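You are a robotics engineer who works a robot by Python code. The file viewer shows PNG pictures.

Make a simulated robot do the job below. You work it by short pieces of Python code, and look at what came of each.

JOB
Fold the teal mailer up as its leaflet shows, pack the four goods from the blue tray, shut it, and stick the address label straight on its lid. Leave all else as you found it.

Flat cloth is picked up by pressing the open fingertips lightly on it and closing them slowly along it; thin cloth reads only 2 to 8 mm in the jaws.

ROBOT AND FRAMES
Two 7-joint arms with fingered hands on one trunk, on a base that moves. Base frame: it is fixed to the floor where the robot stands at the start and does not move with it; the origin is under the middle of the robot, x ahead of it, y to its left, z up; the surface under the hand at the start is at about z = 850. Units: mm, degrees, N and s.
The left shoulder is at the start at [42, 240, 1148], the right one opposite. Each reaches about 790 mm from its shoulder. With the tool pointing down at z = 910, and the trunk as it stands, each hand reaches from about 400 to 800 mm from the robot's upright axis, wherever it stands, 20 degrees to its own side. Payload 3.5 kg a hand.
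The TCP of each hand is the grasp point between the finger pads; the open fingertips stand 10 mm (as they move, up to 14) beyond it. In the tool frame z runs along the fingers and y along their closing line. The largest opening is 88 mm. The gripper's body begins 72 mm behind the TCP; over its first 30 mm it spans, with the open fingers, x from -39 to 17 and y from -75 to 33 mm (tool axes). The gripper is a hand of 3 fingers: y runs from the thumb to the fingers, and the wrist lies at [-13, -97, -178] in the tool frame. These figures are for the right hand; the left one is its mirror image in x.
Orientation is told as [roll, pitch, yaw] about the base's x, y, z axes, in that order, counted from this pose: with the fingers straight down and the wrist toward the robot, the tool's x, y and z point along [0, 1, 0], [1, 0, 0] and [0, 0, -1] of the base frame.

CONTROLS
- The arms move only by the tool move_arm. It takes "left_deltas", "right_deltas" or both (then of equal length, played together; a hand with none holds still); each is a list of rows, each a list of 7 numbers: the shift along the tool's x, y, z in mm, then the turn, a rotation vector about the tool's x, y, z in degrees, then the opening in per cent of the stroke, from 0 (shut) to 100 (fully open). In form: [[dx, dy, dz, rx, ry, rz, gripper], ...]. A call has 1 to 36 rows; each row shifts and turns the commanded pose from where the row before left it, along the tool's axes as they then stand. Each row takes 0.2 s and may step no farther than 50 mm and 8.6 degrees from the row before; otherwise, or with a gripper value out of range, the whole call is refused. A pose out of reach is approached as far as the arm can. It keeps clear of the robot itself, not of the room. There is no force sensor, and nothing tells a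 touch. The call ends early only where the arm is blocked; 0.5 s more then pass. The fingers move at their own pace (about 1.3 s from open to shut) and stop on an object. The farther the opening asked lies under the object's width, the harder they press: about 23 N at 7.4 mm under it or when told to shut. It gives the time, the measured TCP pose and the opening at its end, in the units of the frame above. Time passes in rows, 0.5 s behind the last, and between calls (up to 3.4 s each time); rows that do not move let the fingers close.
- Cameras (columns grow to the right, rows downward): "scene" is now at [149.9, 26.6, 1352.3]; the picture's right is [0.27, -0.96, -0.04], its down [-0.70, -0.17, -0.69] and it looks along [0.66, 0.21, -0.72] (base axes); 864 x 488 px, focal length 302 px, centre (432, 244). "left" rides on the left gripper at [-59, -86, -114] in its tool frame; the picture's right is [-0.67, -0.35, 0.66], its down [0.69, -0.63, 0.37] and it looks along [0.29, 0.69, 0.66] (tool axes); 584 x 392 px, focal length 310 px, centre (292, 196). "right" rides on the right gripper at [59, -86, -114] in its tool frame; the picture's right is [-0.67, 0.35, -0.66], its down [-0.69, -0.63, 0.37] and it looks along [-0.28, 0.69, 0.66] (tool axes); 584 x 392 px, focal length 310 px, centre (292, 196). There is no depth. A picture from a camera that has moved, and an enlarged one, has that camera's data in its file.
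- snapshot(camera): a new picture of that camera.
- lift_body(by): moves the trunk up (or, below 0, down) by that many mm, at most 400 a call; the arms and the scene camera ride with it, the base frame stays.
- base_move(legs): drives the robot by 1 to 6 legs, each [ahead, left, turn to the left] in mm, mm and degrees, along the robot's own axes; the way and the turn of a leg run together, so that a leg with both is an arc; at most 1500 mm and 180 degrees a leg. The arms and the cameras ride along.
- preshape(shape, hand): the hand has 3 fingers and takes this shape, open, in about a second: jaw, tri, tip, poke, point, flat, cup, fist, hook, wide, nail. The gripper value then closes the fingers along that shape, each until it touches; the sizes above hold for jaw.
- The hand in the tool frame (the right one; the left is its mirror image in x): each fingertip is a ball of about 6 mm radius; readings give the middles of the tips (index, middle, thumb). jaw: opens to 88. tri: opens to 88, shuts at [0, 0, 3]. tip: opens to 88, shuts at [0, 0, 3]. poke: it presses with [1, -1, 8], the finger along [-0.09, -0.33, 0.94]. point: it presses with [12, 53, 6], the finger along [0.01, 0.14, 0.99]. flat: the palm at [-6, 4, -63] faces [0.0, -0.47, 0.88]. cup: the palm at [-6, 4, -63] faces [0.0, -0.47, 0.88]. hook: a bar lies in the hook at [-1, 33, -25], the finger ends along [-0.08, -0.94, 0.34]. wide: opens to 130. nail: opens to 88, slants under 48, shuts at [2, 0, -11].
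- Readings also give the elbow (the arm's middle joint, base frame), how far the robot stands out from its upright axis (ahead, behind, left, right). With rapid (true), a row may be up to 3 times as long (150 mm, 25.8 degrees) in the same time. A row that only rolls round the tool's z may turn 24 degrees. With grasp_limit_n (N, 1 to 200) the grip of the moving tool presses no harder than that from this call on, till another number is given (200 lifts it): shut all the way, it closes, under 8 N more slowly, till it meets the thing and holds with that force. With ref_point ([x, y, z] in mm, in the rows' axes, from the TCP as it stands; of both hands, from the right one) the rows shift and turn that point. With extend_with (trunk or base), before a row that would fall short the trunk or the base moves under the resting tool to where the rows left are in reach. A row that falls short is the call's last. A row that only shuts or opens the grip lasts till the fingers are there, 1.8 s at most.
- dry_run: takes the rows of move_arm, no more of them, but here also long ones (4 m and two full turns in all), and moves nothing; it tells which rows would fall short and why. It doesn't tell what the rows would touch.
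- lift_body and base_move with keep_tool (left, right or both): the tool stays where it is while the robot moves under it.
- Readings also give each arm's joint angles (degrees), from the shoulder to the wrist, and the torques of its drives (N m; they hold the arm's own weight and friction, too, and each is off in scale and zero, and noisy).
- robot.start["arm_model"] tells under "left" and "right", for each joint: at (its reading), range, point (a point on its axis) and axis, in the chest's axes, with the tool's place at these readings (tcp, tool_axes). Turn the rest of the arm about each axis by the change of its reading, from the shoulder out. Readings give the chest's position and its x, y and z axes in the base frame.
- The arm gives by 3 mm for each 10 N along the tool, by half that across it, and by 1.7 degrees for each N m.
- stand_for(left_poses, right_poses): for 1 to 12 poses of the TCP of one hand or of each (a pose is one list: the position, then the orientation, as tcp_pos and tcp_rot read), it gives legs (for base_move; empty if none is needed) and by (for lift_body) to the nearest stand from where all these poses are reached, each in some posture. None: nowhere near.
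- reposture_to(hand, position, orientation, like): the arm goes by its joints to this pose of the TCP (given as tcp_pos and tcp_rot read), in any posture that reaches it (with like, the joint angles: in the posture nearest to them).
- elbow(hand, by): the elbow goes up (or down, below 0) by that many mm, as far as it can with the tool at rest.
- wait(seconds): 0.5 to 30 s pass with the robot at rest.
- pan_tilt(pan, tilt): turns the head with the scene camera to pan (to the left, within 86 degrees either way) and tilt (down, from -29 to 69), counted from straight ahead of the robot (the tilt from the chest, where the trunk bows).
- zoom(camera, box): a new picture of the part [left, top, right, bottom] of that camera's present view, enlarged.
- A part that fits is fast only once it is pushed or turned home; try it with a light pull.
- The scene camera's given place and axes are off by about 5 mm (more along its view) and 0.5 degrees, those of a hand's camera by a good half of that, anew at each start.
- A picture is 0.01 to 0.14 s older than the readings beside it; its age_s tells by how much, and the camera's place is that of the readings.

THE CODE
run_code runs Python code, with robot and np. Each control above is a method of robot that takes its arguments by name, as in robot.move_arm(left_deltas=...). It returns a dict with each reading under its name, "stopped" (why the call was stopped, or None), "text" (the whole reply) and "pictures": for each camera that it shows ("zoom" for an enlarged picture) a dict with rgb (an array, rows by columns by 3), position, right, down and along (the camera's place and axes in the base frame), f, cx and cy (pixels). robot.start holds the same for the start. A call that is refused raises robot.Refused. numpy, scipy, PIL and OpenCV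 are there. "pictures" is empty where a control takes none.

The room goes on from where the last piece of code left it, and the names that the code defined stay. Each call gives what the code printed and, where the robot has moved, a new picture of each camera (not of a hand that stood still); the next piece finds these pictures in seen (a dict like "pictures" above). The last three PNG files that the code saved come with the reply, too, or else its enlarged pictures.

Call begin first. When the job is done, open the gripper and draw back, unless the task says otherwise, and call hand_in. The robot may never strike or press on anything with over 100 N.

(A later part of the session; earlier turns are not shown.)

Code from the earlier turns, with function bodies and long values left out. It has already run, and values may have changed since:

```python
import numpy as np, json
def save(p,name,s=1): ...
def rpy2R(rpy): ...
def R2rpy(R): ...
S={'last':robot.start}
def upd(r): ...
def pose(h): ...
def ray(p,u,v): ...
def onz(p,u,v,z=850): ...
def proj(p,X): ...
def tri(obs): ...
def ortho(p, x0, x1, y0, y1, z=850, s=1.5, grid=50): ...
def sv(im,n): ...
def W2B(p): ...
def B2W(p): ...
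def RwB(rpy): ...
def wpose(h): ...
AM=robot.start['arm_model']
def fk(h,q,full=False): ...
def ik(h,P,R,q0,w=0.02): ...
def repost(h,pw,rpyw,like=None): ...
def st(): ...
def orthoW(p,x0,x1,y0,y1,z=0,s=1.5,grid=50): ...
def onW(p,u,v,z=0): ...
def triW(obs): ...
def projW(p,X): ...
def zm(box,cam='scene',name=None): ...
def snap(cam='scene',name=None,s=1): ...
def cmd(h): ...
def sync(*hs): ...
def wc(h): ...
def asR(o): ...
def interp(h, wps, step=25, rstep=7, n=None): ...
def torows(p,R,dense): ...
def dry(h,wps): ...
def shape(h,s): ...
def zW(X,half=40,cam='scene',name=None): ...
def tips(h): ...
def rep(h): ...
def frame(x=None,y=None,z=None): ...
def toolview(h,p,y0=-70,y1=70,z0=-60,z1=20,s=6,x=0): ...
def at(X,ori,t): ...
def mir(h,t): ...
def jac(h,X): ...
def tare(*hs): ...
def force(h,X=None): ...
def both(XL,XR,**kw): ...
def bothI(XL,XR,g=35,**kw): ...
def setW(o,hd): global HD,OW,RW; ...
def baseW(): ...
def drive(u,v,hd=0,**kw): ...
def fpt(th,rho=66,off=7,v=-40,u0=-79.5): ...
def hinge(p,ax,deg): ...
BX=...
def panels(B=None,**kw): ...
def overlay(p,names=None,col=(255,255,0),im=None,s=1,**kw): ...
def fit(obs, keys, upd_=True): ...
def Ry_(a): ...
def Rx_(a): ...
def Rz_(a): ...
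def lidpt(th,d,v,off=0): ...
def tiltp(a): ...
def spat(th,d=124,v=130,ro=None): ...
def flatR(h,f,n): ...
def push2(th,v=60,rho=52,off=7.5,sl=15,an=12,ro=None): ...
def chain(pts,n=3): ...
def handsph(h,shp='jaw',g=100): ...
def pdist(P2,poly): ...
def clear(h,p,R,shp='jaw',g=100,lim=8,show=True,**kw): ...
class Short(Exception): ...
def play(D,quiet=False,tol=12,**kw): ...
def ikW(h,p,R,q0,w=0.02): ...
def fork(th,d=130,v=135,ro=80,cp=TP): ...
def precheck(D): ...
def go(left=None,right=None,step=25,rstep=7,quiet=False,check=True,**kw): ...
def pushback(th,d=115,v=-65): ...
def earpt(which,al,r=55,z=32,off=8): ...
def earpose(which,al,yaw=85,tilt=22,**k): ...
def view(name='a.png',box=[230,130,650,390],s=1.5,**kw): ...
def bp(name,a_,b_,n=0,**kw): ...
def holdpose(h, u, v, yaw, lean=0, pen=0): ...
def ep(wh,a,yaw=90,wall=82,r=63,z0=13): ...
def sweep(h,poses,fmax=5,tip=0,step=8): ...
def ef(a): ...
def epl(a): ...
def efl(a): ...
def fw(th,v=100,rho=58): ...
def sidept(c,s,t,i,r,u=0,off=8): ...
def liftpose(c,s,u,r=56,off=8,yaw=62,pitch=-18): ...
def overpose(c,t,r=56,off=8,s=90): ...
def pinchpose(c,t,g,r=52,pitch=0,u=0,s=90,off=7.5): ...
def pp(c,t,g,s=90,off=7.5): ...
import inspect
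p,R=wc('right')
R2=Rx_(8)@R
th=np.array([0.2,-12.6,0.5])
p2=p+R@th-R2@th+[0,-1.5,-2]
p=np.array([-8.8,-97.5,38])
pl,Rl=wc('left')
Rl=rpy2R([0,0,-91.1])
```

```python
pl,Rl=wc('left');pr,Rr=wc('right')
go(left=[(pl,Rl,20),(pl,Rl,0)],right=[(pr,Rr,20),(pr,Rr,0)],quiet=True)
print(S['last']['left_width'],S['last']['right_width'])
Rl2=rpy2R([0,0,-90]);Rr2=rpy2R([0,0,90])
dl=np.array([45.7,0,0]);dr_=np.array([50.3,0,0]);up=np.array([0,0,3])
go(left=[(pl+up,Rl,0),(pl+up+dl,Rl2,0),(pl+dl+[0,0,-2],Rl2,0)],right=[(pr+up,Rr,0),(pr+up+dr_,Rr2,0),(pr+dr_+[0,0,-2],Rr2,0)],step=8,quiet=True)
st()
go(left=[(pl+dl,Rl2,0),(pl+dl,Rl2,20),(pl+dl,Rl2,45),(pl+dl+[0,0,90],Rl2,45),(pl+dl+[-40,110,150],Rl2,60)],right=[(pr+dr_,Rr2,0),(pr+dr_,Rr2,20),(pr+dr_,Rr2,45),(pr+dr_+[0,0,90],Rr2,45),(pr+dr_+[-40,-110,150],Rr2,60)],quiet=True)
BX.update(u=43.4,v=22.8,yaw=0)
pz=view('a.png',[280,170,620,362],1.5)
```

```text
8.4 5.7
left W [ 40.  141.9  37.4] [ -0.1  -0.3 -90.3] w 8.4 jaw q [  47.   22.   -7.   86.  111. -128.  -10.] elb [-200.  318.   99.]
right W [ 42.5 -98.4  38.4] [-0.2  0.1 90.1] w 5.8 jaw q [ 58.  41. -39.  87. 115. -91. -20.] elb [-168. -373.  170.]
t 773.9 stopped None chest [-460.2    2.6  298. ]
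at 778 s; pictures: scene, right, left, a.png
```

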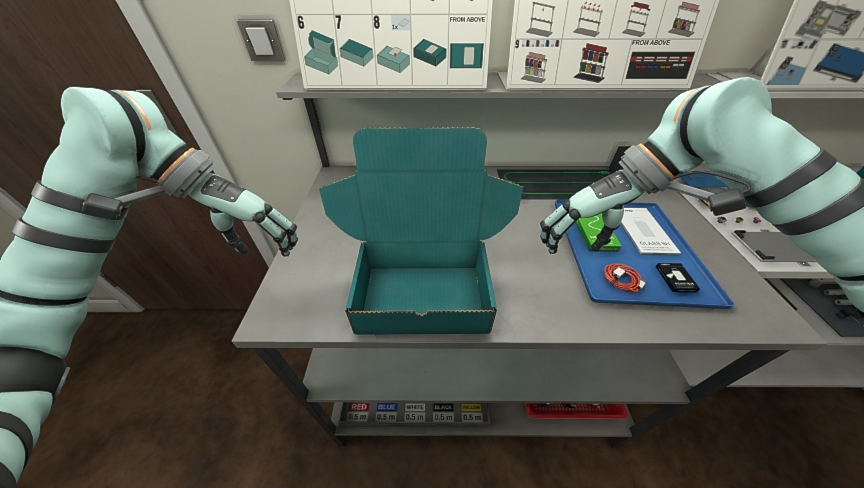

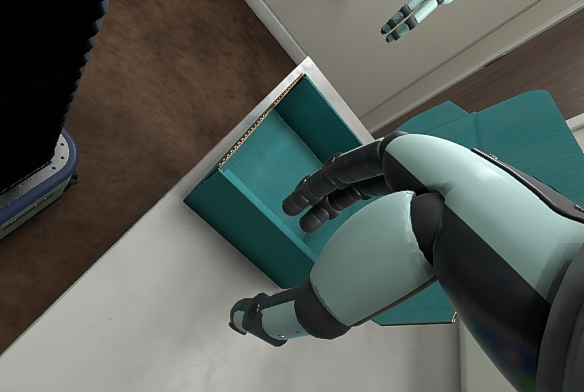

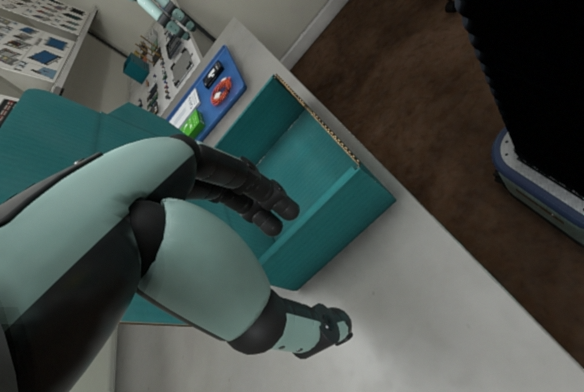

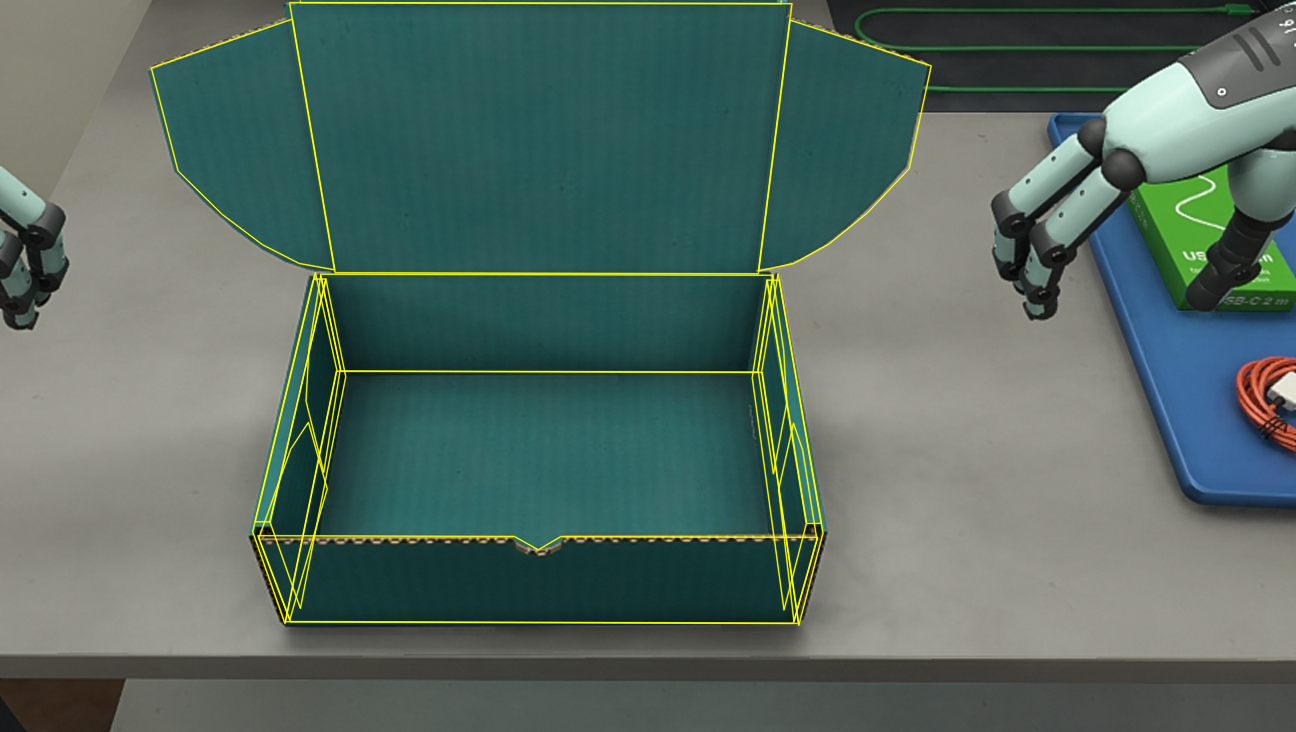

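```python
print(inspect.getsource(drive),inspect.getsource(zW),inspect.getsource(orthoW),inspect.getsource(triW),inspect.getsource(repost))
go(right=[([-90,-440,120],[0,0,60],100)],quiet=True)
upd(robot.pan_tilt(pan=-38,tilt=36))
PA=zm([312,170,552,306],'scene','z0.png')
PA0=snap('scene')
```

```text
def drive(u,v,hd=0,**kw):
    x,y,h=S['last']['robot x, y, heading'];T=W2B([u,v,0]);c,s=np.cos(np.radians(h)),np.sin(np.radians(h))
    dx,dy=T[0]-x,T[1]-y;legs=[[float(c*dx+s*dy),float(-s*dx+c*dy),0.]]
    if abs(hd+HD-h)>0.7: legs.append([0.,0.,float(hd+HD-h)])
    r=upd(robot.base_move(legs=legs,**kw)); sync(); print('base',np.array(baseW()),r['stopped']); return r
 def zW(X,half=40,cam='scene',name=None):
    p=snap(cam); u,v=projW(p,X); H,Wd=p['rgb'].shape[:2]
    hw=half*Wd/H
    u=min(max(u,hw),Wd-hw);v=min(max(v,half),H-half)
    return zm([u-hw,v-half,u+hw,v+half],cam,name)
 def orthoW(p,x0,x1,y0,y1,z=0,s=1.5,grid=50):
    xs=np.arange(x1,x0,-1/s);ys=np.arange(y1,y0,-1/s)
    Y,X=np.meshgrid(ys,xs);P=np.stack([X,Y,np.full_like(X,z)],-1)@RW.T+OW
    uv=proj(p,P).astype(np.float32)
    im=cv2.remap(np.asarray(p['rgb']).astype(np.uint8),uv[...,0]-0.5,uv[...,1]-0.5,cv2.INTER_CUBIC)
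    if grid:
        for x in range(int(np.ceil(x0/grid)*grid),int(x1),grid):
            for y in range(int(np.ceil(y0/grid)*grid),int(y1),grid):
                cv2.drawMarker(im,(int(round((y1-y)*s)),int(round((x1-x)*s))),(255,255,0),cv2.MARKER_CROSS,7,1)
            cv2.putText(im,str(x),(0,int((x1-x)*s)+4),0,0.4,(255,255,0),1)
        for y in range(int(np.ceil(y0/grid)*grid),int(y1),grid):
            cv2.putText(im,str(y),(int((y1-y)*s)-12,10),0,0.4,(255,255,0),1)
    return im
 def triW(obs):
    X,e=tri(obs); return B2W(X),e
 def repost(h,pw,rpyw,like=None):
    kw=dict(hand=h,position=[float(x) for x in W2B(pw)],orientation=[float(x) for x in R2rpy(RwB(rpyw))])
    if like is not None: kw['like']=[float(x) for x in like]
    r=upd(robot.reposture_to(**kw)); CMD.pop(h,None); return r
at 784 s; pictures: scene, right, z0.png
```

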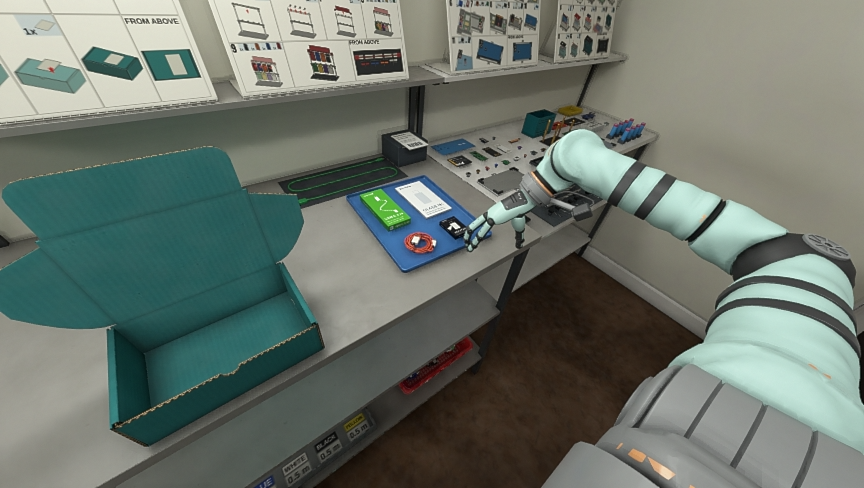

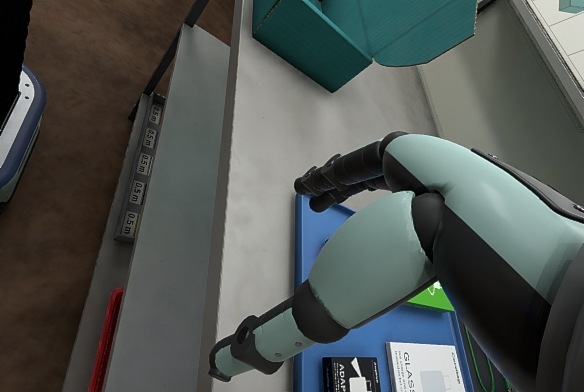

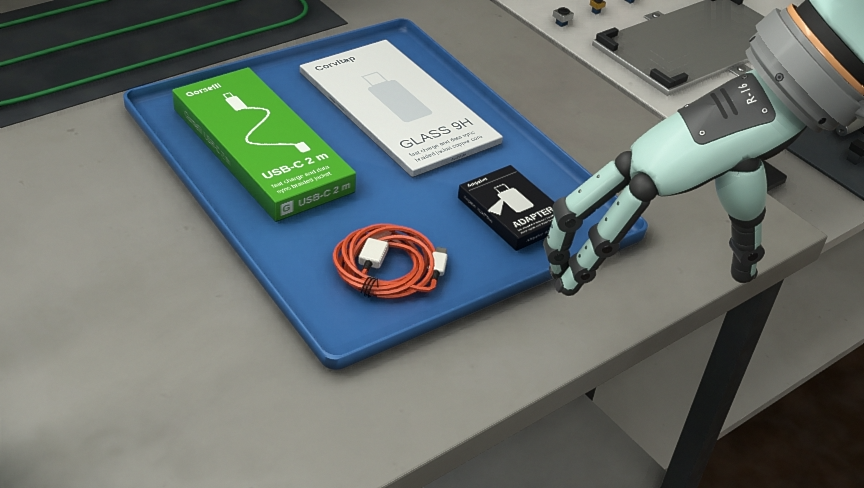

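```python
PD=zm([364,120,444,165],'scene','z1.png')
go(left=[([-70,290,190],[0,0,-70],100)],right=[([-110,-480,120],[0,0,50],100)],quiet=True)
drive(-476,-290)
upd(robot.pan_tilt(pan=-18,tilt=36))
PB0=snap('scene')
u,v=projW(PB0,np.array([190,-450,0]));print(u,v)
PB=zm([u-124,v-70,u+124,v+70],'scene','z0.png')
PD2=zW(np.array([470,-600,50]),26,name='z2.png')
```

```text
base [-476.2 -301.3    0.3] None
408.1762868530109 243.97904647431992
at 795 s; pictures: scene, right, left, z1.png, z0.png, z2.png
```

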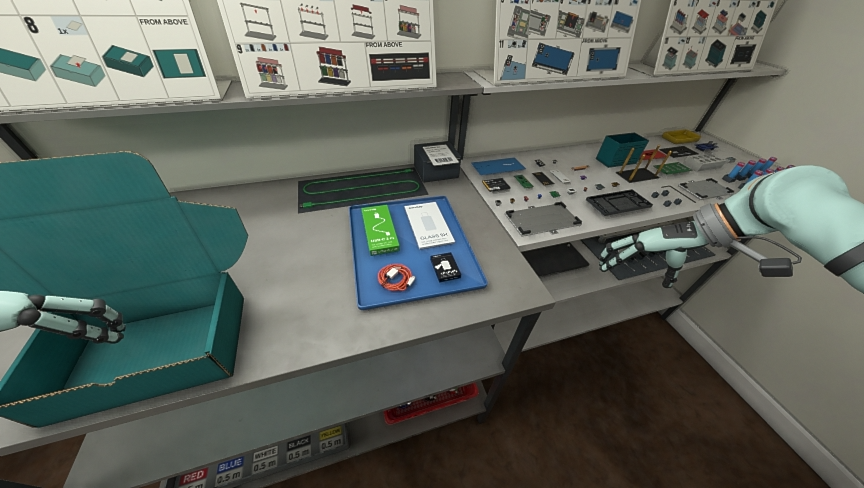

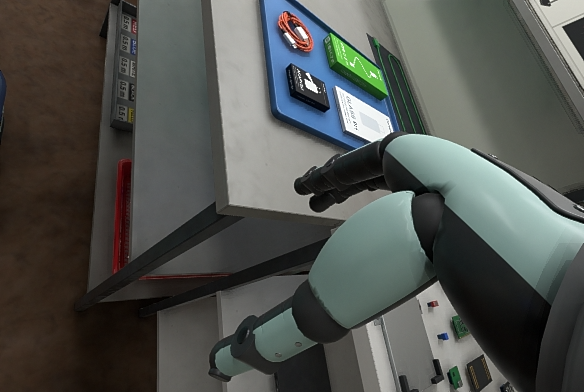

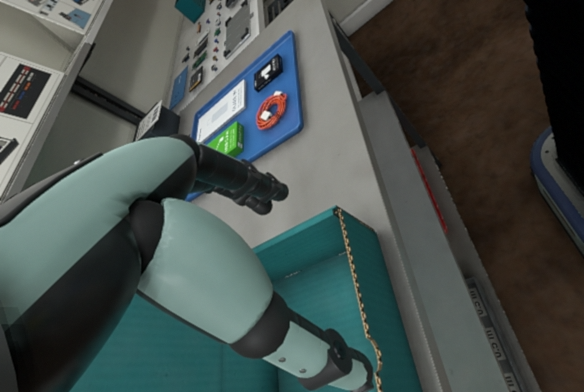

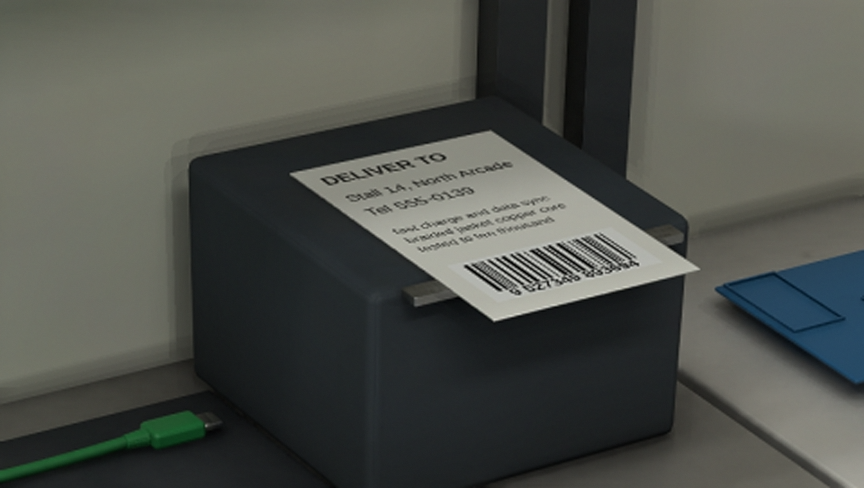

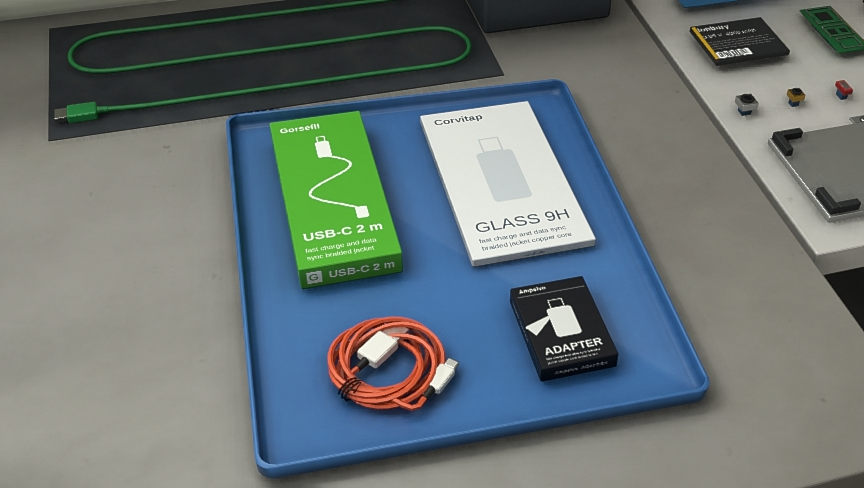

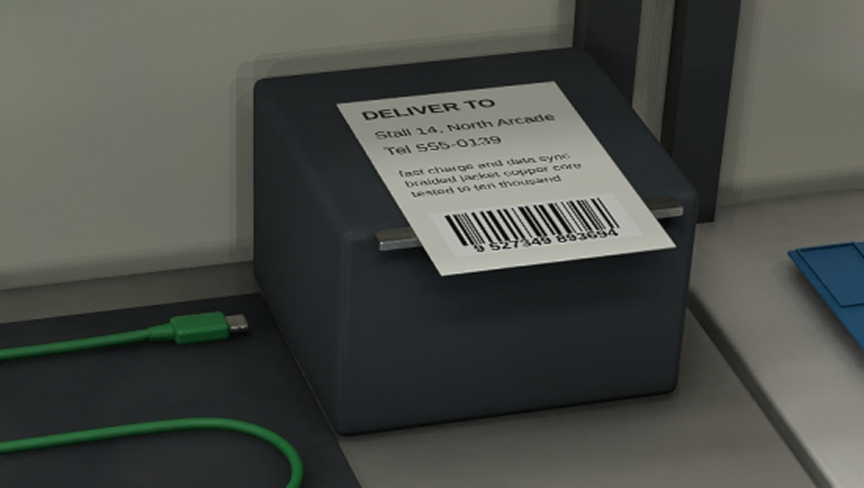

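```python
pts={'g_bl':((172,90),(271,121)),'g_br':((249,68),(360,111)),'g_fl':((275,202),(298,271)),'g_fr':((356,173),(402,254)),'g_fl0':((277,222),(302,289)),'g_fr0':((355,192),(403,271)),
'w_bl':((300,65),(420,116)),'w_br':((387,40),(529,101)),'w_fl':((412,171),(472,261)),'w_fr':((503,137),(595,240)),'w_fl0':((412,177),(473,266)),
'a_bl':((459,184),(510,288)),'a_br':((511,165),(582,276)),'a_fl':((517,237),(540,368)),'a_fl0':((517,251),(541,382)),
'plug':((375,250),(379,346)),'plug2':((440,262),(442,377)),'tie':((370,281),(351,386)),
'tray_fl':((330,358),(264,467)),'tray_bl':((125,94),(228,118)),'tray_br':((405,20),(561,80))}
G={}
for k,(a,b) in pts.items():
    X,e=triW([(PA,*a),(PB,*b)]);G[k]=X;print(k,X,np.round(e,1))
lp={'bl':((290,173),(336,103)),'br':((492,130),(555,81)),'fl':((495,322),(442,276)),'fr':((700,269),(677,247)),'barl':((414,296),(381,241)),'barr':((684,232),(682,207)),'d_fl0':((372,500),(342,435)),'d_fr0':((672,432),(677,391)),'d_bl':((192,158),(256,81))}
for k,(a,b) in lp.items():
    X,e=triW([(PD,*a),(PD2,*b)]);G['L'+k]=X;print('L'+k,X,np.round(e,1))
```

```text
g_bl [ 333.8 -361.5   19.7] [0.5 0.5]
g_br [ 329.5 -428.4   20.7] [0. 0.]
g_fl [ 169.2 -355.7   22.5] [0.7 0.7]
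g_fr [ 168.9 -423.9   20.9] [0.7 0.7]
g_fl0 [ 169.  -356.7    4.7] [0. 0.]
g_fr0 [ 170.1 -424.5    2.8] [0.1 0.1]
w_bl [ 324.2 -473.9   11.8] [0.3 0.3]
w_br [ 324.  -563.3   10.1] [0.1 0.1]
w_fl [ 160.8 -469.9   10.1] [0.5 0.5]
w_fr [ 157.5 -557.    11.5] [0.5 0.5]
w_fl0 [ 161.8 -471.     3.6] [0.1 0.1]
a_bl [ 123.8 -484.9   16.8] [0.4 0.4]
a_br [ 122.1 -534.1   16.3] [0.2 0.2]
a_fl [  54.9 -482.4   17.2] [0.5 0.5]
a_fl0 [  53.6 -483.4    4.8] [0.3 0.3]
plug [ 101.6 -393.8   11.8] [0.1 0.1]
plug2 [  68.5 -425.1   10.9] [0.3 0.3]
tie [  74.5 -371.    14.5] [1.1 1.1]
tray_fl [  35.8 -314.2    8.4] [1.2 1.2]
tray_bl [ 353.9 -331.1   14. ] [0.1 0.1]
tray_br [ 344.  -597.4   10.7] [0.5 0.5]
Lbl [ 523.4 -581.8   75.4] [0.1 0.1]
Lbr [ 523.6 -658.7   75.2] [0. 0.]
Lfl [ 409.7 -582.3   74.1] [0.1 0.1]
Lfr [ 410.8 -659.3   73.9] [0.3 0.3]
Lbarl [ 435.5 -570.7   73.6] [0.2 0.2]
Lbarr [ 432.7 -669.4   74.9] [0.2 0.2]
Ld_fl0 [ 440.9 -561.1    4.4] [2.1 2.1]
Ld_fr0 [ 445.8 -681.4   -1.6] [0. 0.]
Ld_bl [ 547.9 -561.    74.2] [0.4 0.4]
at 795 s; pictures: none, as the robot has not moved
```

```python
print(S['last']['text'])
def sp(p,o): return [float(x) for x in W2B(p)]+[float(x) for x in R2rpy(RwB(o))]
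def sf(h,poses):
    r=robot.stand_for(**{h+'_poses':[sp(p,o) for p,o in poses]});print(r['text'])
sf('right',[([241,-516,8],[0,0,88])])
sf('right',[([241,-516,8],[0,0,88]),([250,-392,12],[0,0,88])])
sf('right',[([60,23,10],[0,0,0])])
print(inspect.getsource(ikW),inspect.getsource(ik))
```

```text
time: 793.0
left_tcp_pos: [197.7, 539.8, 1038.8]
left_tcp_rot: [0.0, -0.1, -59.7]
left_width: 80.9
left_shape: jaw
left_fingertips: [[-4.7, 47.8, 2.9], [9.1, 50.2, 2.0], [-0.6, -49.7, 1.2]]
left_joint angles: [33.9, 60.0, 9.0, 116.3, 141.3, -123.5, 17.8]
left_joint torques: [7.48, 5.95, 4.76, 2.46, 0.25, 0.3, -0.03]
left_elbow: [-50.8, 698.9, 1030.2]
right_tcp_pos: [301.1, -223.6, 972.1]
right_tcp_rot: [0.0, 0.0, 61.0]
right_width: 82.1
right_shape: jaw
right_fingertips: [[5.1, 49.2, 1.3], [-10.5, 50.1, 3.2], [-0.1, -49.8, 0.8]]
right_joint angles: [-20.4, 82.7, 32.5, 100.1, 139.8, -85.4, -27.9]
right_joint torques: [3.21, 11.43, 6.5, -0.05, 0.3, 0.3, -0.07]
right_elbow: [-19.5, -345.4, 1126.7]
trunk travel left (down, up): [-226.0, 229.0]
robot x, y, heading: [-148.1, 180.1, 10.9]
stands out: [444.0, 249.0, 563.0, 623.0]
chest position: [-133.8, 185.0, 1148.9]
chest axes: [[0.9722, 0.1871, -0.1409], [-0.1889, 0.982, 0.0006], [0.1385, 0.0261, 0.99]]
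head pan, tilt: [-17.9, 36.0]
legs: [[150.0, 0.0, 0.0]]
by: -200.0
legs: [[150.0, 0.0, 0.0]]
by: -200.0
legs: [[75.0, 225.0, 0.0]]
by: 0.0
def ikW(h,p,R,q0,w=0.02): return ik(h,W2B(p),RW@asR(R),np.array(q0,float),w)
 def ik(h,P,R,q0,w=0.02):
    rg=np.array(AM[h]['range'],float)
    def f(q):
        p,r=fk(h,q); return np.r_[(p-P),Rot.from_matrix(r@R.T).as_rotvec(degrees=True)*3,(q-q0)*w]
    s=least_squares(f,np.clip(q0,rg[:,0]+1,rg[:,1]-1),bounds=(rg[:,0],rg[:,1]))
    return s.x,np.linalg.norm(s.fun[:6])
at 797 s; pictures: scene
```

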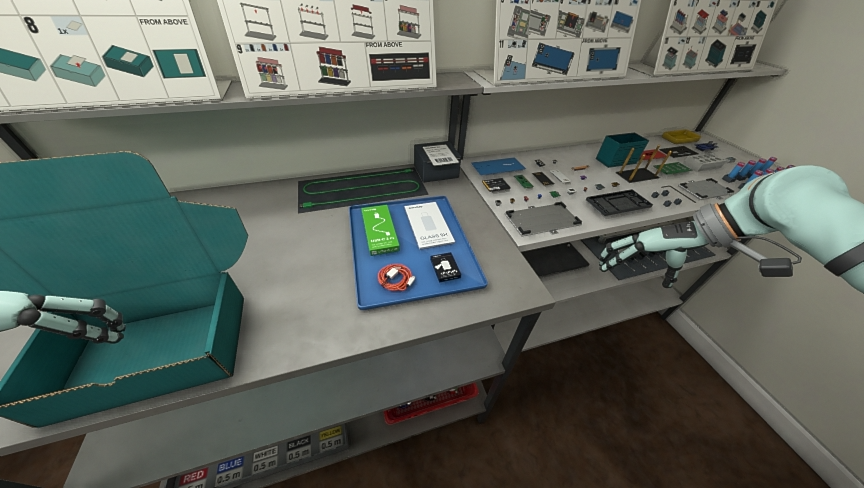

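```python
print(robot.start['text'][:2500])
upd(robot.pan_tilt(pan=0,tilt=69))
p=snap('scene');PBASE=p
print(B2W(p['position']))
```

```text
time: 0.0
left_tcp_pos: [342.9, 453.1, 1042.9]
left_tcp_rot: [-0.1, 0.1, -0.2]
left_width: 87.6
left_shape: jaw
left_fingertips: [[-5.7, 49.0, 2.1], [8.8, 49.9, 2.3], [-0.3, -50.0, 0.9]]
left_joint angles: [-30.9, 77.1, 57.6, 127.8, 110.2, -89.7, 47.5]
left_joint torques: [0.65, 5.48, 5.74, 0.65, -0.02, 0.21, -0.03]
left_elbow: [-16.0, 535.5, 1121.1]
right_tcp_pos: [342.3, 15.5, 1092.2]
right_tcp_rot: [-0.2, 0.1, 0.0]
right_width: 87.8
right_shape: jaw
right_fingertips: [[5.8, 48.7, 1.6], [-9.4, 50.2, 2.9], [0.2, -50.0, 1.1]]
right_joint angles: [132.7, 41.5, -83.8, 129.0, -124.0, 101.2, -94.4]
right_joint torques: [11.38, 5.05, 4.93, -2.73, -0.38, -0.07, -0.1]
right_elbow: [309.0, -266.5, 1357.6]
trunk travel left (down, up): [-225.0, 230.0]
robot x, y, heading: [-2.2, -1.2, -0.2]
stands out: [407.0, 230.0, 597.0, 330.0]
chest position: [13.6, 2.6, 1148.4]
chest axes: [[0.9899, -0.0002, -0.1416], [0.0, 1.0, -0.0017], [0.1416, 0.0016, 0.9899]]
head pan, tilt: [16.0, 38.6]
[-359.1 -298.3  468.2]
at 801 s; pictures: scene
```

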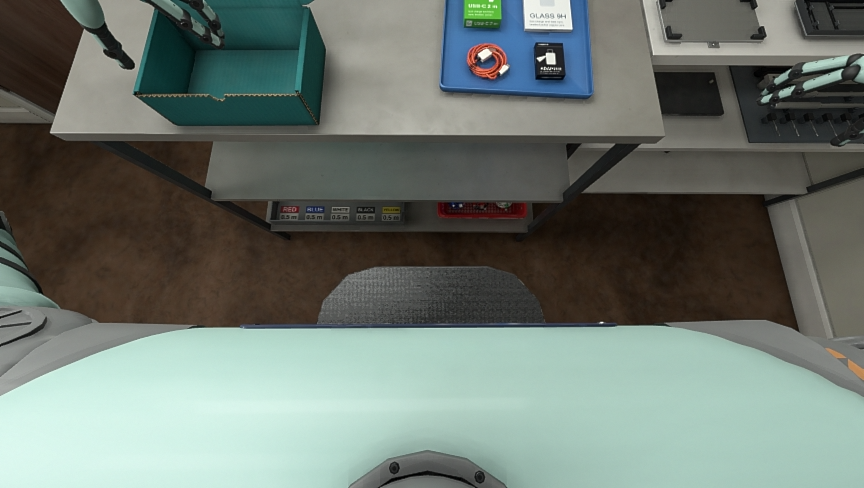

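```python
for z in (-700,-550,-400,200,300): print(z,[onW(p,x,y,z).round(0) for x,y in [(380,267),(485,267),(345,277),(320,315)]])
print('feet',onW(p,288,238,-850),onW(p,522,239,-850))
for z in (-250,-300,-350,-400): print('shelf',z,onW(p,212,200,z),onW(p,565,202,z))
for z in (-650,-700,-750): print('shelf2',z,onW(p,272,231,z),onW(p,528,232,z))
upd(robot.pan_tilt(pan=-5,tilt=40))
R=frame
go(right=[([-150,-480,100],[0,10,80],100)],quiet=True)
pb=snap('right')
```

```text
-700 [array([-177.,  -94., -700.]), array([-176., -504., -700.]), array([-217.,   39., -700.]), array([-361.,  123., -700.])]
-550 [array([-201., -121., -550.]), array([-199., -477., -550.]), array([-235.,   -4., -550.]), array([-360.,   69., -550.])]
-400 [array([-224., -147., -400.]), array([-223., -451., -400.]), array([-254.,  -47., -400.]), array([-360.,   15., -400.])]
200 [array([-317., -251.,  200.]), array([-317., -345.,  200.]), array([-326., -221.,  200.]), array([-359., -201.,  200.])]
300 [array([-333., -269.,  300.]), array([-333., -328.,  300.]), array([-339., -250.,  300.]), array([-359., -238.,  300.])]
feet [ -24.2  351.7 -850. ] [ -24.5 -701.1 -850. ]
shelf -250 [ -78.3  259.2 -250. ] [ -80.  -632.3 -250. ]
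shelf -300 [ -58.8  298.  -300. ] [ -60.6 -655.6 -300. ]
shelf -350 [ -39.2  336.9 -350. ] [ -41.2 -678.8 -350. ]
shelf -400 [ -19.7  375.7 -400. ] [ -21.8 -702.1 -400. ]
shelf2 -650 [ -47.5  317.7 -650. ] [ -47.4 -664.7 -650. ]
shelf2 -700 [ -33.6  345.2 -700. ] [ -33.5 -681.1 -700. ]
shelf2 -750 [ -19.6  372.8 -750. ] [ -19.6 -697.5 -750. ]
at 809 s; pictures: scene, right
```

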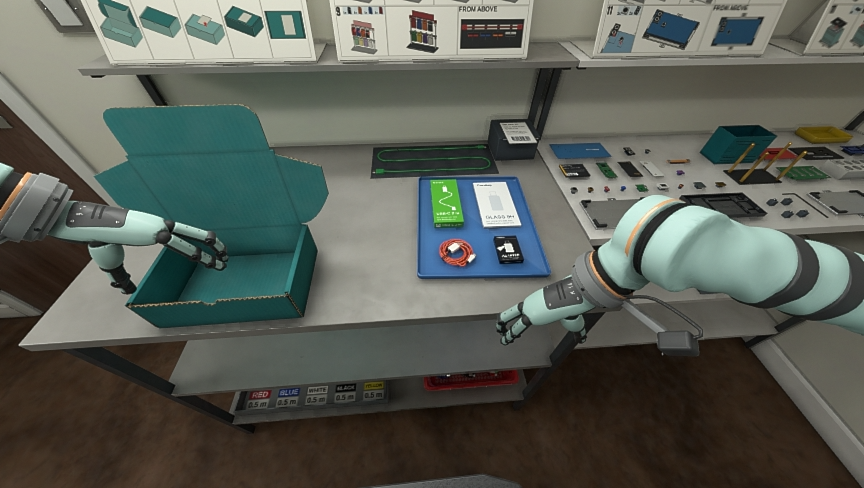

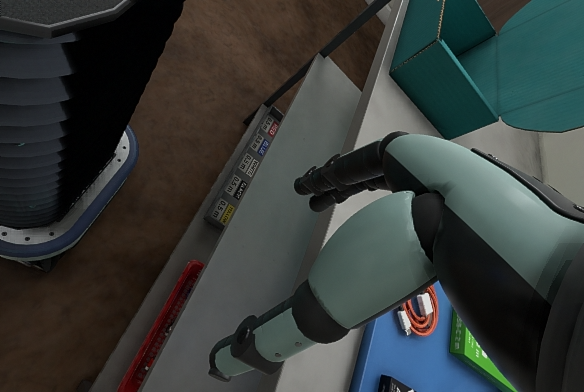

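```python
for z in (-800,-750,-700,-650): print(z,[onW(pb,x,y,z).round(0) for x,y in [(127,125),(139,150),(135,175),(100,215),(68,247),(35,259),(0,257)]])
for z in (-150,-100,-50,0): print(z,'hand',[onW(pb,x,y,z).round(0) for x,y in [(130,2),(100,22),(50,36),(0,30)]],'scene',[onW(PBASE,x,y,z).round(0) for x,y in [(380,267),(485,267),(513,275),(540,305)]])
print(baseW(),B2W(pb['position']))
```

```text
-800 [array([-354.,  -17., -800.]), array([-281.,  -67., -800.]), array([-245., -145., -800.]), array([-253., -303., -800.]), array([-267., -416., -800.]), array([-309., -474., -800.]), array([-370., -501., -800.])]
-750 [array([-347.,  -42., -750.]), array([-278.,  -89., -750.]), array([-244., -164., -750.]), array([-252., -314., -750.]), array([-264., -421., -750.]), array([-305., -477., -750.]), array([-362., -502., -750.])]
-700 [array([-341.,  -67., -700.]), array([-275., -112., -700.]), array([-242., -183., -700.]), array([-250., -325., -700.]), array([-262., -427., -700.]), array([-300., -480., -700.]), array([-355., -504., -700.])]
-650 [array([-334.,  -92., -650.]), array([-272., -134., -650.]), array([-241., -202., -650.]), array([-248., -336., -650.]), array([-260., -433., -650.]), array([-296., -482., -650.]), array([-348., -505., -650.])]
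-150 hand [array([-362., -190., -150.]), array([-365., -246., -150.]), array([-383., -304., -150.]), array([-412., -333., -150.])] scene [array([-263., -190., -150.]), array([-262., -407., -150.]), array([-278., -464., -150.]), array([-339., -515., -150.])]
-100 hand [array([-343., -235., -100.]), array([-346., -284., -100.]), array([-362., -334., -100.]), array([-387., -359., -100.])] scene [array([-271., -199., -100.]), array([-270., -398., -100.]), array([-285., -450., -100.]), array([-340., -497., -100.])]
-50 hand [array([-324., -280.,  -50.]), array([-327., -321.,  -50.]), array([-340., -364.,  -50.]), array([-361., -385.,  -50.])] scene [array([-279., -208.,  -50.]), array([-278., -389.,  -50.]), array([-291., -437.,  -50.]), array([-342., -480.,  -50.])]
0 hand [array([-306., -325.,    0.]), array([-308., -359.,    0.]), array([-319., -394.,    0.]), array([-336., -411.,    0.])] scene [array([-286., -217.,    0.]), array([-286., -381.,    0.]), array([-298., -424.,    0.]), array([-344., -462.,    0.])]
(np.float64(-476.116431225443), np.float64(-301.1321120675697), 0.3000000000000007) [-220.3 -530.1  228.3]
at 809 s; pictures: none, as the robot has not moved
```

```python
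bu,bv,_=baseW()
go(left=[([bu+230,bv+520,150],[0,0,-45],100)],right=[([-130,-500,170],[0,0,70],100)],quiet=True)
st()
drive(-348,-300,15)
upd(robot.pan_tilt(pan=-30,tilt=40))
st()
```

```text
left W [-250.2  218.4  151.4] [ -0.2   0.  -45.1] w 80.4 jaw q [ -23.   55.   64.  112.  152. -132.    1.] elb [-525.  197.  172.]
right W [-131.3 -499.9  171. ] [-0.1  0.1 70.2] w 82.1 jaw q [ 39.  89. -18. 137. 126. -71.   8.] elb [-318. -825.  310.]
t 814.7 stopped None chest [-463.9 -297.   299.9]
base [-344.6 -295.7   15.2] None
left W [-262.4  260.   150.2] [ -0.2   0.1 -30.2] w 80.4 jaw q [ -23.   55.   64.  112.  152. -132.    1.] elb [-524.  171.  168.]
right W [  39.8 -402.6  171.3] [-0.1  0.1 85.1] w 82.1 jaw q [ 39.  89. -18. 137. 126. -71.   8.] elb [ -60. -769.  310.]
t 819.1 stopped None chest [-333.4 -293.5  299.8]
at 819 s; pictures: scene, right, left
```

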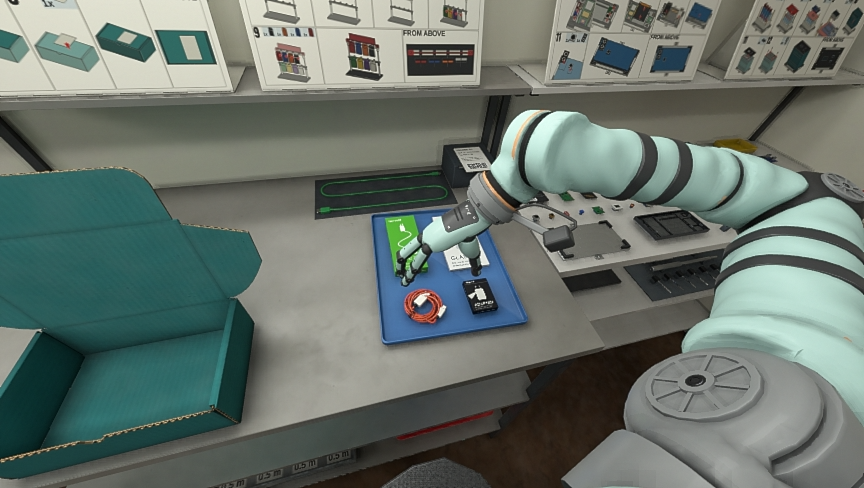

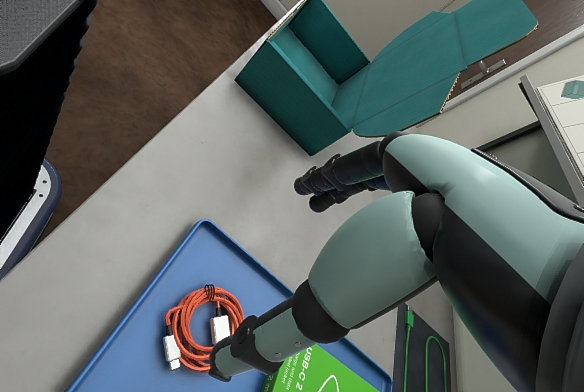

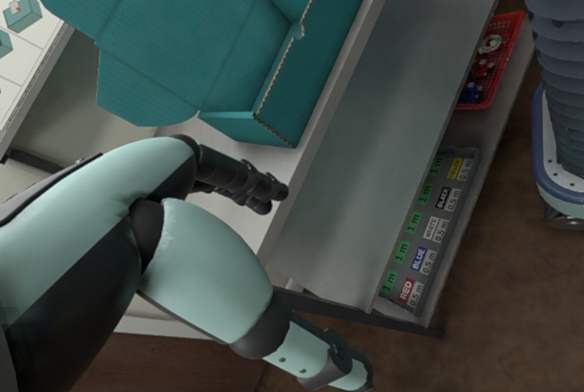

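```python
shape('right','wide')
p,R=wc('right')
for g in (100,88,80,74,68,62):
    go(right=[(p,R,g),(p,R,g)],quiet=True);print(g,S['last']['right_width'],S['last']['right_fingertips'])
go(right=[(p,R,84),([241,-516,150],[0,0,88.2],84),([241,-516,70],[0,0,88.2],84)],quiet=True)
st();rep('right')
PH=snap('right')
pz=zW(np.array([241,-516,20]),45,name='z0.png')
```

```text
100 129.6 [[5.2, 70.6, -12.2], [-10.1, 71.2, -10.8], [2.2, -71.3, -12.7]]
88 116.1 [[4.8, 62.7, -5.9], [-8.8, 63.1, -4.8], [0.1, -63.5, -5.7]]
80 104.0 [[5.4, 56.9, -2.5], [-8.9, 57.6, -0.7], [1.0, -58.4, -2.9]]
74 93.3 [[5.4, 53.7, -0.6], [-9.5, 53.4, 0.4], [0.0, -53.1, -0.6]]
68 82.5 [[5.1, 49.8, 2.4], [-9.4, 49.6, 3.4], [-0.3, -48.2, 2.3]]
62 78.9 [[4.8, 47.2, 3.0], [-9.1, 46.7, 2.9], [-0.3, -48.2, 2.3]]
left W [-260.9  260.2  151.4] [ -0.2   0.1 -30.2] w 80.4 jaw q [ -23.   55.   64.  112.  152. -132.    1.] elb [-524.  171.  168.]
right W [ 240.8 -516.9   68.3] [-0.2  0.  88. ] w 108.9 wide q [ 42.  70. -25.  81. 134. -93. -35.] elb [ -18. -724.  226.]
t 835.8 stopped None chest [-333.5 -293.4  299.9]
cmd [ 241. -516.   70.] at [ 240.8 -516.9   68.3] [-0.2  0.  88. ] tips [  5.4  60.   -4.6  -8.7  62.3  -2.6   0.1 -60.6  -4.5] tz [72.9 70.9 72.8] tq [12.5 11.1  6.4  1.   0.4  0.2 -0.1]
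at 837 s; pictures: scene, right, z0.png
```

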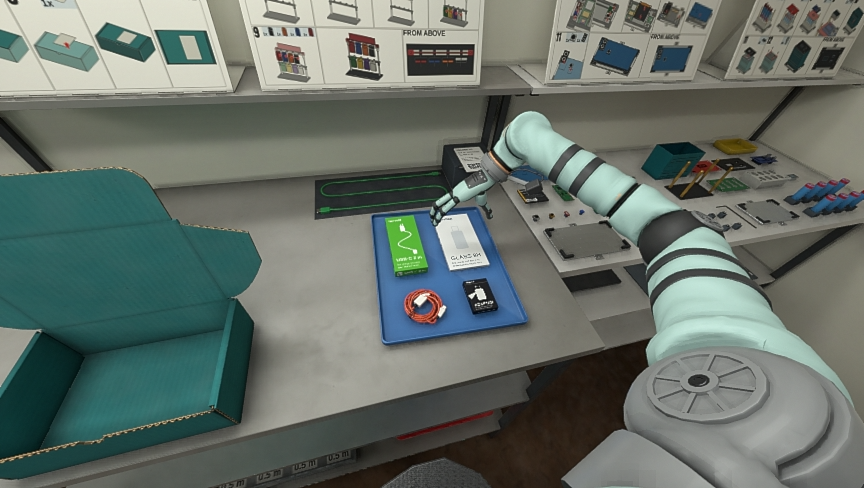

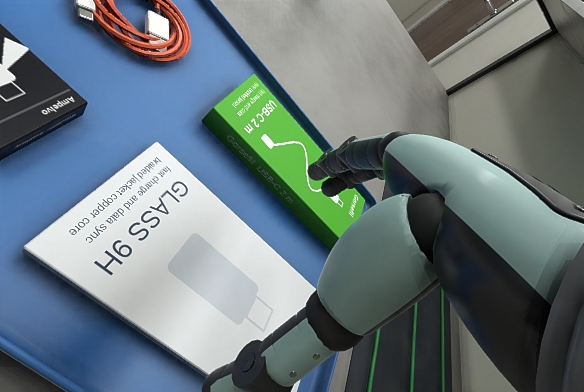

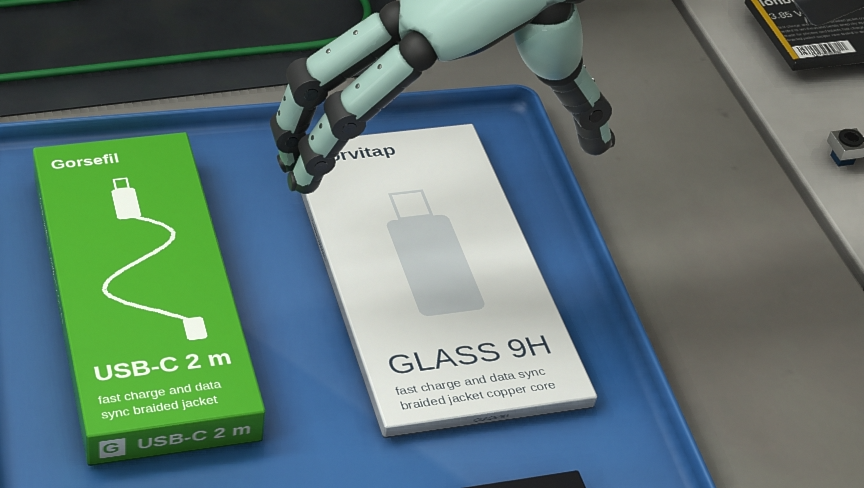

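```python
for nm,obs in dict(wfl=[(PH,160,142),(pz,383,427)],wfr=[(PH,23,247),(pz,596,398)],wfr0=[(PH,27,255),(pz,596,407)],gfr=[(PH,202,119),(pz,264,412)],gfl=[(PH,254,73),(pz,86,437)]).items():
    print(nm,triW(obs))
for z in (10,11,12):
    print(z,'hand',onW(PH,160,142,z),onW(PH,23,247,z),onW(PH,200,372,z),onW(PH,300,272,z),'scene',onW(pz,383,427,z),onW(pz,596,398,z),onW(pz,473,125,z))
print('rim',onW(pz,610,262,12),onW(pz,590,262,3))
```

```text
wfl (array([ 159.9, -470.2,   10.8]), [0.4, 0.4])
wfr (array([ 156.6, -559. ,   10.6]), [1.6, 1.6])
wfr0 (array([ 158.4, -560.1,    3.3]), [0.3, 0.3])
gfr (array([ 169.8, -427.8,   13. ]), [4.6, 4.6])
gfl (array([ 168.5, -356.5,   22.2]), [0.5, 0.5])
10 hand [ 159.5 -469.9   10. ] [ 155.5 -560.    10. ] [ 256.8 -564.    10. ] [ 293.3 -474.    10. ] scene [ 160.8 -470.2   10. ] [ 158.1 -558.2   10. ] [ 323.  -562.9   10. ]
11 hand [ 159.6 -470.7   11. ] [ 155.6 -560.3   11. ] [ 256.3 -564.2   11. ] [ 292.6 -474.7   11. ] scene [ 160.1 -469.9   11. ] [ 157.4 -557.7   11. ] [ 321.9 -562.3   11. ]
12 hand [ 159.7 -471.4   12. ] [ 155.7 -560.5   12. ] [ 255.8 -564.4   12. ] [ 292.  -475.4   12. ] scene [ 159.4 -469.6   12. ] [ 156.7 -557.1   12. ] [ 320.9 -561.8   12. ]
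rim [ 226.1 -591.6   12. ] [ 235.6 -588.1    3. ]
at 837 s; pictures: none, as the robot has not moved
```

```python
o=[0,0,88.1];c=np.array([240.5,-517.5,0])
go(right=[(c+[0,0,25],o,80)],step=15,quiet=True);tare('right');rep('right')
go(right=[(c+[0,0,9],o,80)],step=6,quiet=True);rep('right');print(force('right'),tips('right'))
pz=zW(np.array([241,-516,20]),35,name='z0.png')
```

```text
cmd [ 240.5 -517.5   25. ] at [ 240.5 -517.5   24.7] [-0.2  0.  88. ] tips [  5.2  58.   -2.1  -9.1  57.9  -0.8  -1.  -59.1  -2.9] tz [26.8 25.5 27.6] tq [12.7 10.7  6.   1.3  0.3  0.2 -0.1]
cmd [ 240.5 -517.5    9. ] at [ 239.8 -518.     8.9] [-0.2  0.  88. ] tips [  5.2  58.   -2.1  -9.1  57.9  -0.8  -1.  -59.1  -2.9] tz [11.   9.7 11.8] tq [11.7 10.6  6.3  1.7  0.3  0.3 -0.1]
[-0.2 -0.2  0.4] [[ 236.6 -459.9   11. ]
 [ 250.9 -460.5    9.7]
 [ 238.7 -577.1   11.8]]
at 843 s; pictures: scene, right, z0.png
```

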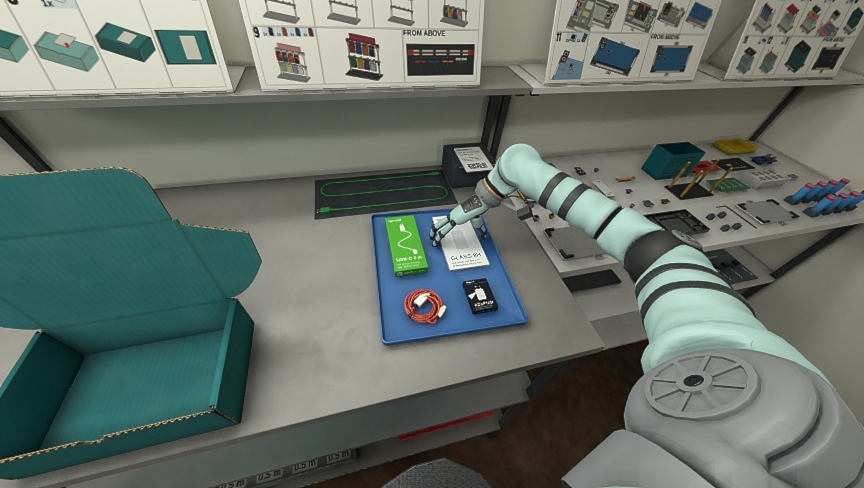

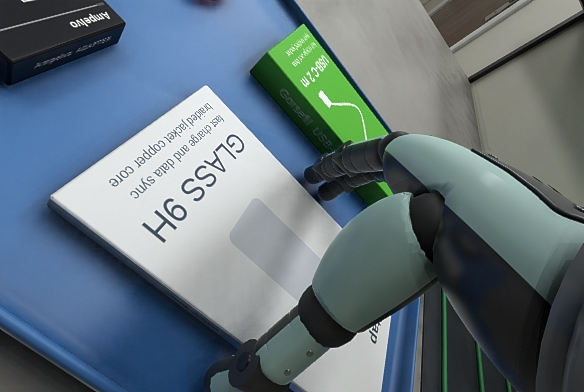

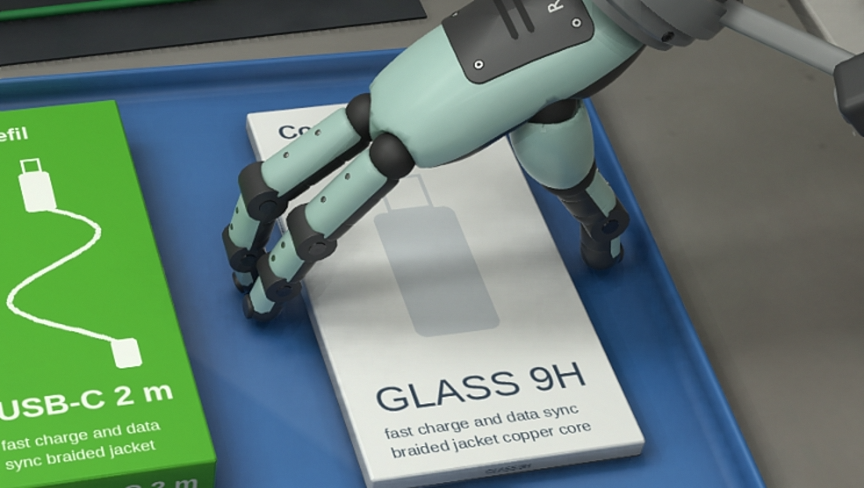

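```python
go(right=[(c+[0,0,9],o,76),(c+[0,0,9.5],o,73)],quiet=True);rep('right');print(force('right'))
go(right=[(c+[0,0,10],o,69),(c+[0,0,10],o,55),(c+[0,0,10],o,55)],quiet=True,grasp_limit_n=15);rep('right');print(force('right'),S['last']['right_width'])
go(right=[(c+[0,0,30],o,55)],step=5,quiet=True);rep('right');print(force('right'),S['last']['right_width'])
pz=zW(np.array([241,-516,20]),40,name='z0.png')
```

```text
cmd [ 240.5 -517.5    9.5] at [ 239.7 -518.1   11.3] [-0.3  0.  88. ] tips [  5.   50.1   1.   -9.   51.7   1.3   0.2 -47.    0.8] tz [10.3 10.  10.5] tq [10.2  9.6  4.8  1.1  0.   0.  -0.2]
[ 0.1 -0.5  4.4]
cmd [ 240.5 -517.5   10. ] at [ 238.7 -516.9   13. ] [-0.5 -0.3 88. ] tips [  4.6  46.9   3.3  -8.8  49.1   3.2  -1.2 -48.6   1.7] tz [ 9.9 10.1 11.1] tq [ 9.3 10.2  3.9  0.9 -0.6 -0.3 -0.1]
[-0.   1.4  6.6] 82.1
cmd [ 240.5 -517.5   30. ] at [ 241.2 -518.5   30.2] [-0.2  0.  88. ] tips [  5.   46.4   2.9  -9.2  46.4   3.2  -1.5 -48.1   2. ] tz [27.3 27.  28.2] tq [12.  11.2  6.5  1.6  0.5  0.2 -0.1]
[ 1.1  0.1 -1.3] 78.6
at 851 s; pictures: scene, right, z0.png
```

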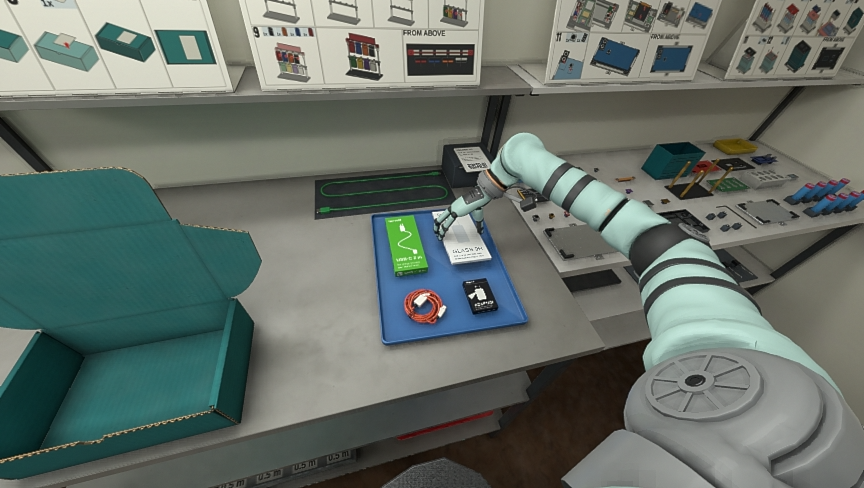

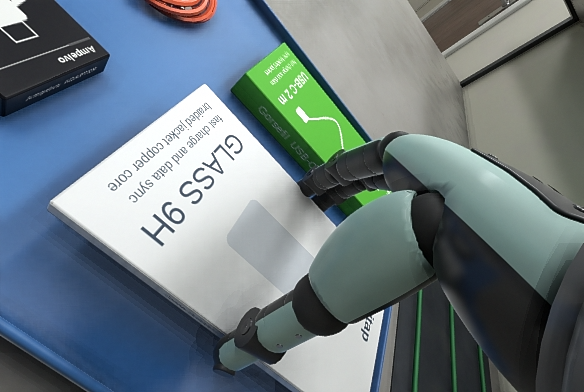

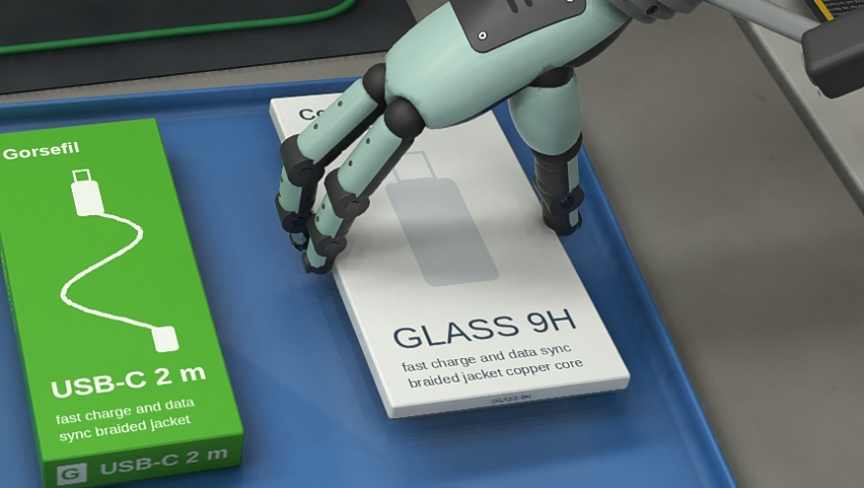

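```python
upd(robot.wait(seconds=2));rep('right');print(S['last']['right_width'])
P2=snap('right');save(P2,'r.png',1.5)
o0=[0,0,0]
wps=[(c+[0,0,60],o,55),([120,-330,110],[0,0,60],55),([40,-130,125],[0,0,20],55),([50,23,125],o0,55),([50,23,12],o0,55)]
print(dry('right',wps))
q=S['last']['right_joint angles']
for w in wps:
    q,e=ikW('right',w[0],w[1],q);print(q.round(0),round(e,1))
print(AM['right']['range'])
```

```text
cmd [ 240.5 -517.5   30. ] at [ 241.2 -518.4   29.9] [-0.2  0.  88. ] tips [  5.   45.1   2.8  -9.2  46.4   3.2  -0.4 -49.1   1.4] tz [27.1 26.7 28.5] tq [12.3 11.1  6.1  1.3  0.4  0.3 -0.1]
78.5
every row is in reach
right fingertips at the last pose, as now bent (base frame): [[352.0, 609.0, 858.0], [357.0, 595.0, 858.0], [261.0, 586.0, 859.0]]
[ 42.  68. -25.  81. 133. -92. -35.] 0.0
[ 46.  58. -28. 127.  92. -92.  46.] 0.0
[  88.   23.  -67.  113.   93. -129.  141.] 0.0
[ 102.  -10.  -67.   58.   89. -123.  140.] 0.0
[  92.  -15.  -78.   50.   76. -107.  135.] 0.0
[[-66.0, 170.0], [-23.0, 147.0], [-147.0, 147.0], [2.0, 144.0], [-164.0, 164.0], [-164.0, 164.0], [-172.0, 172.0]]
at 856 s; pictures: scene, r.png
```

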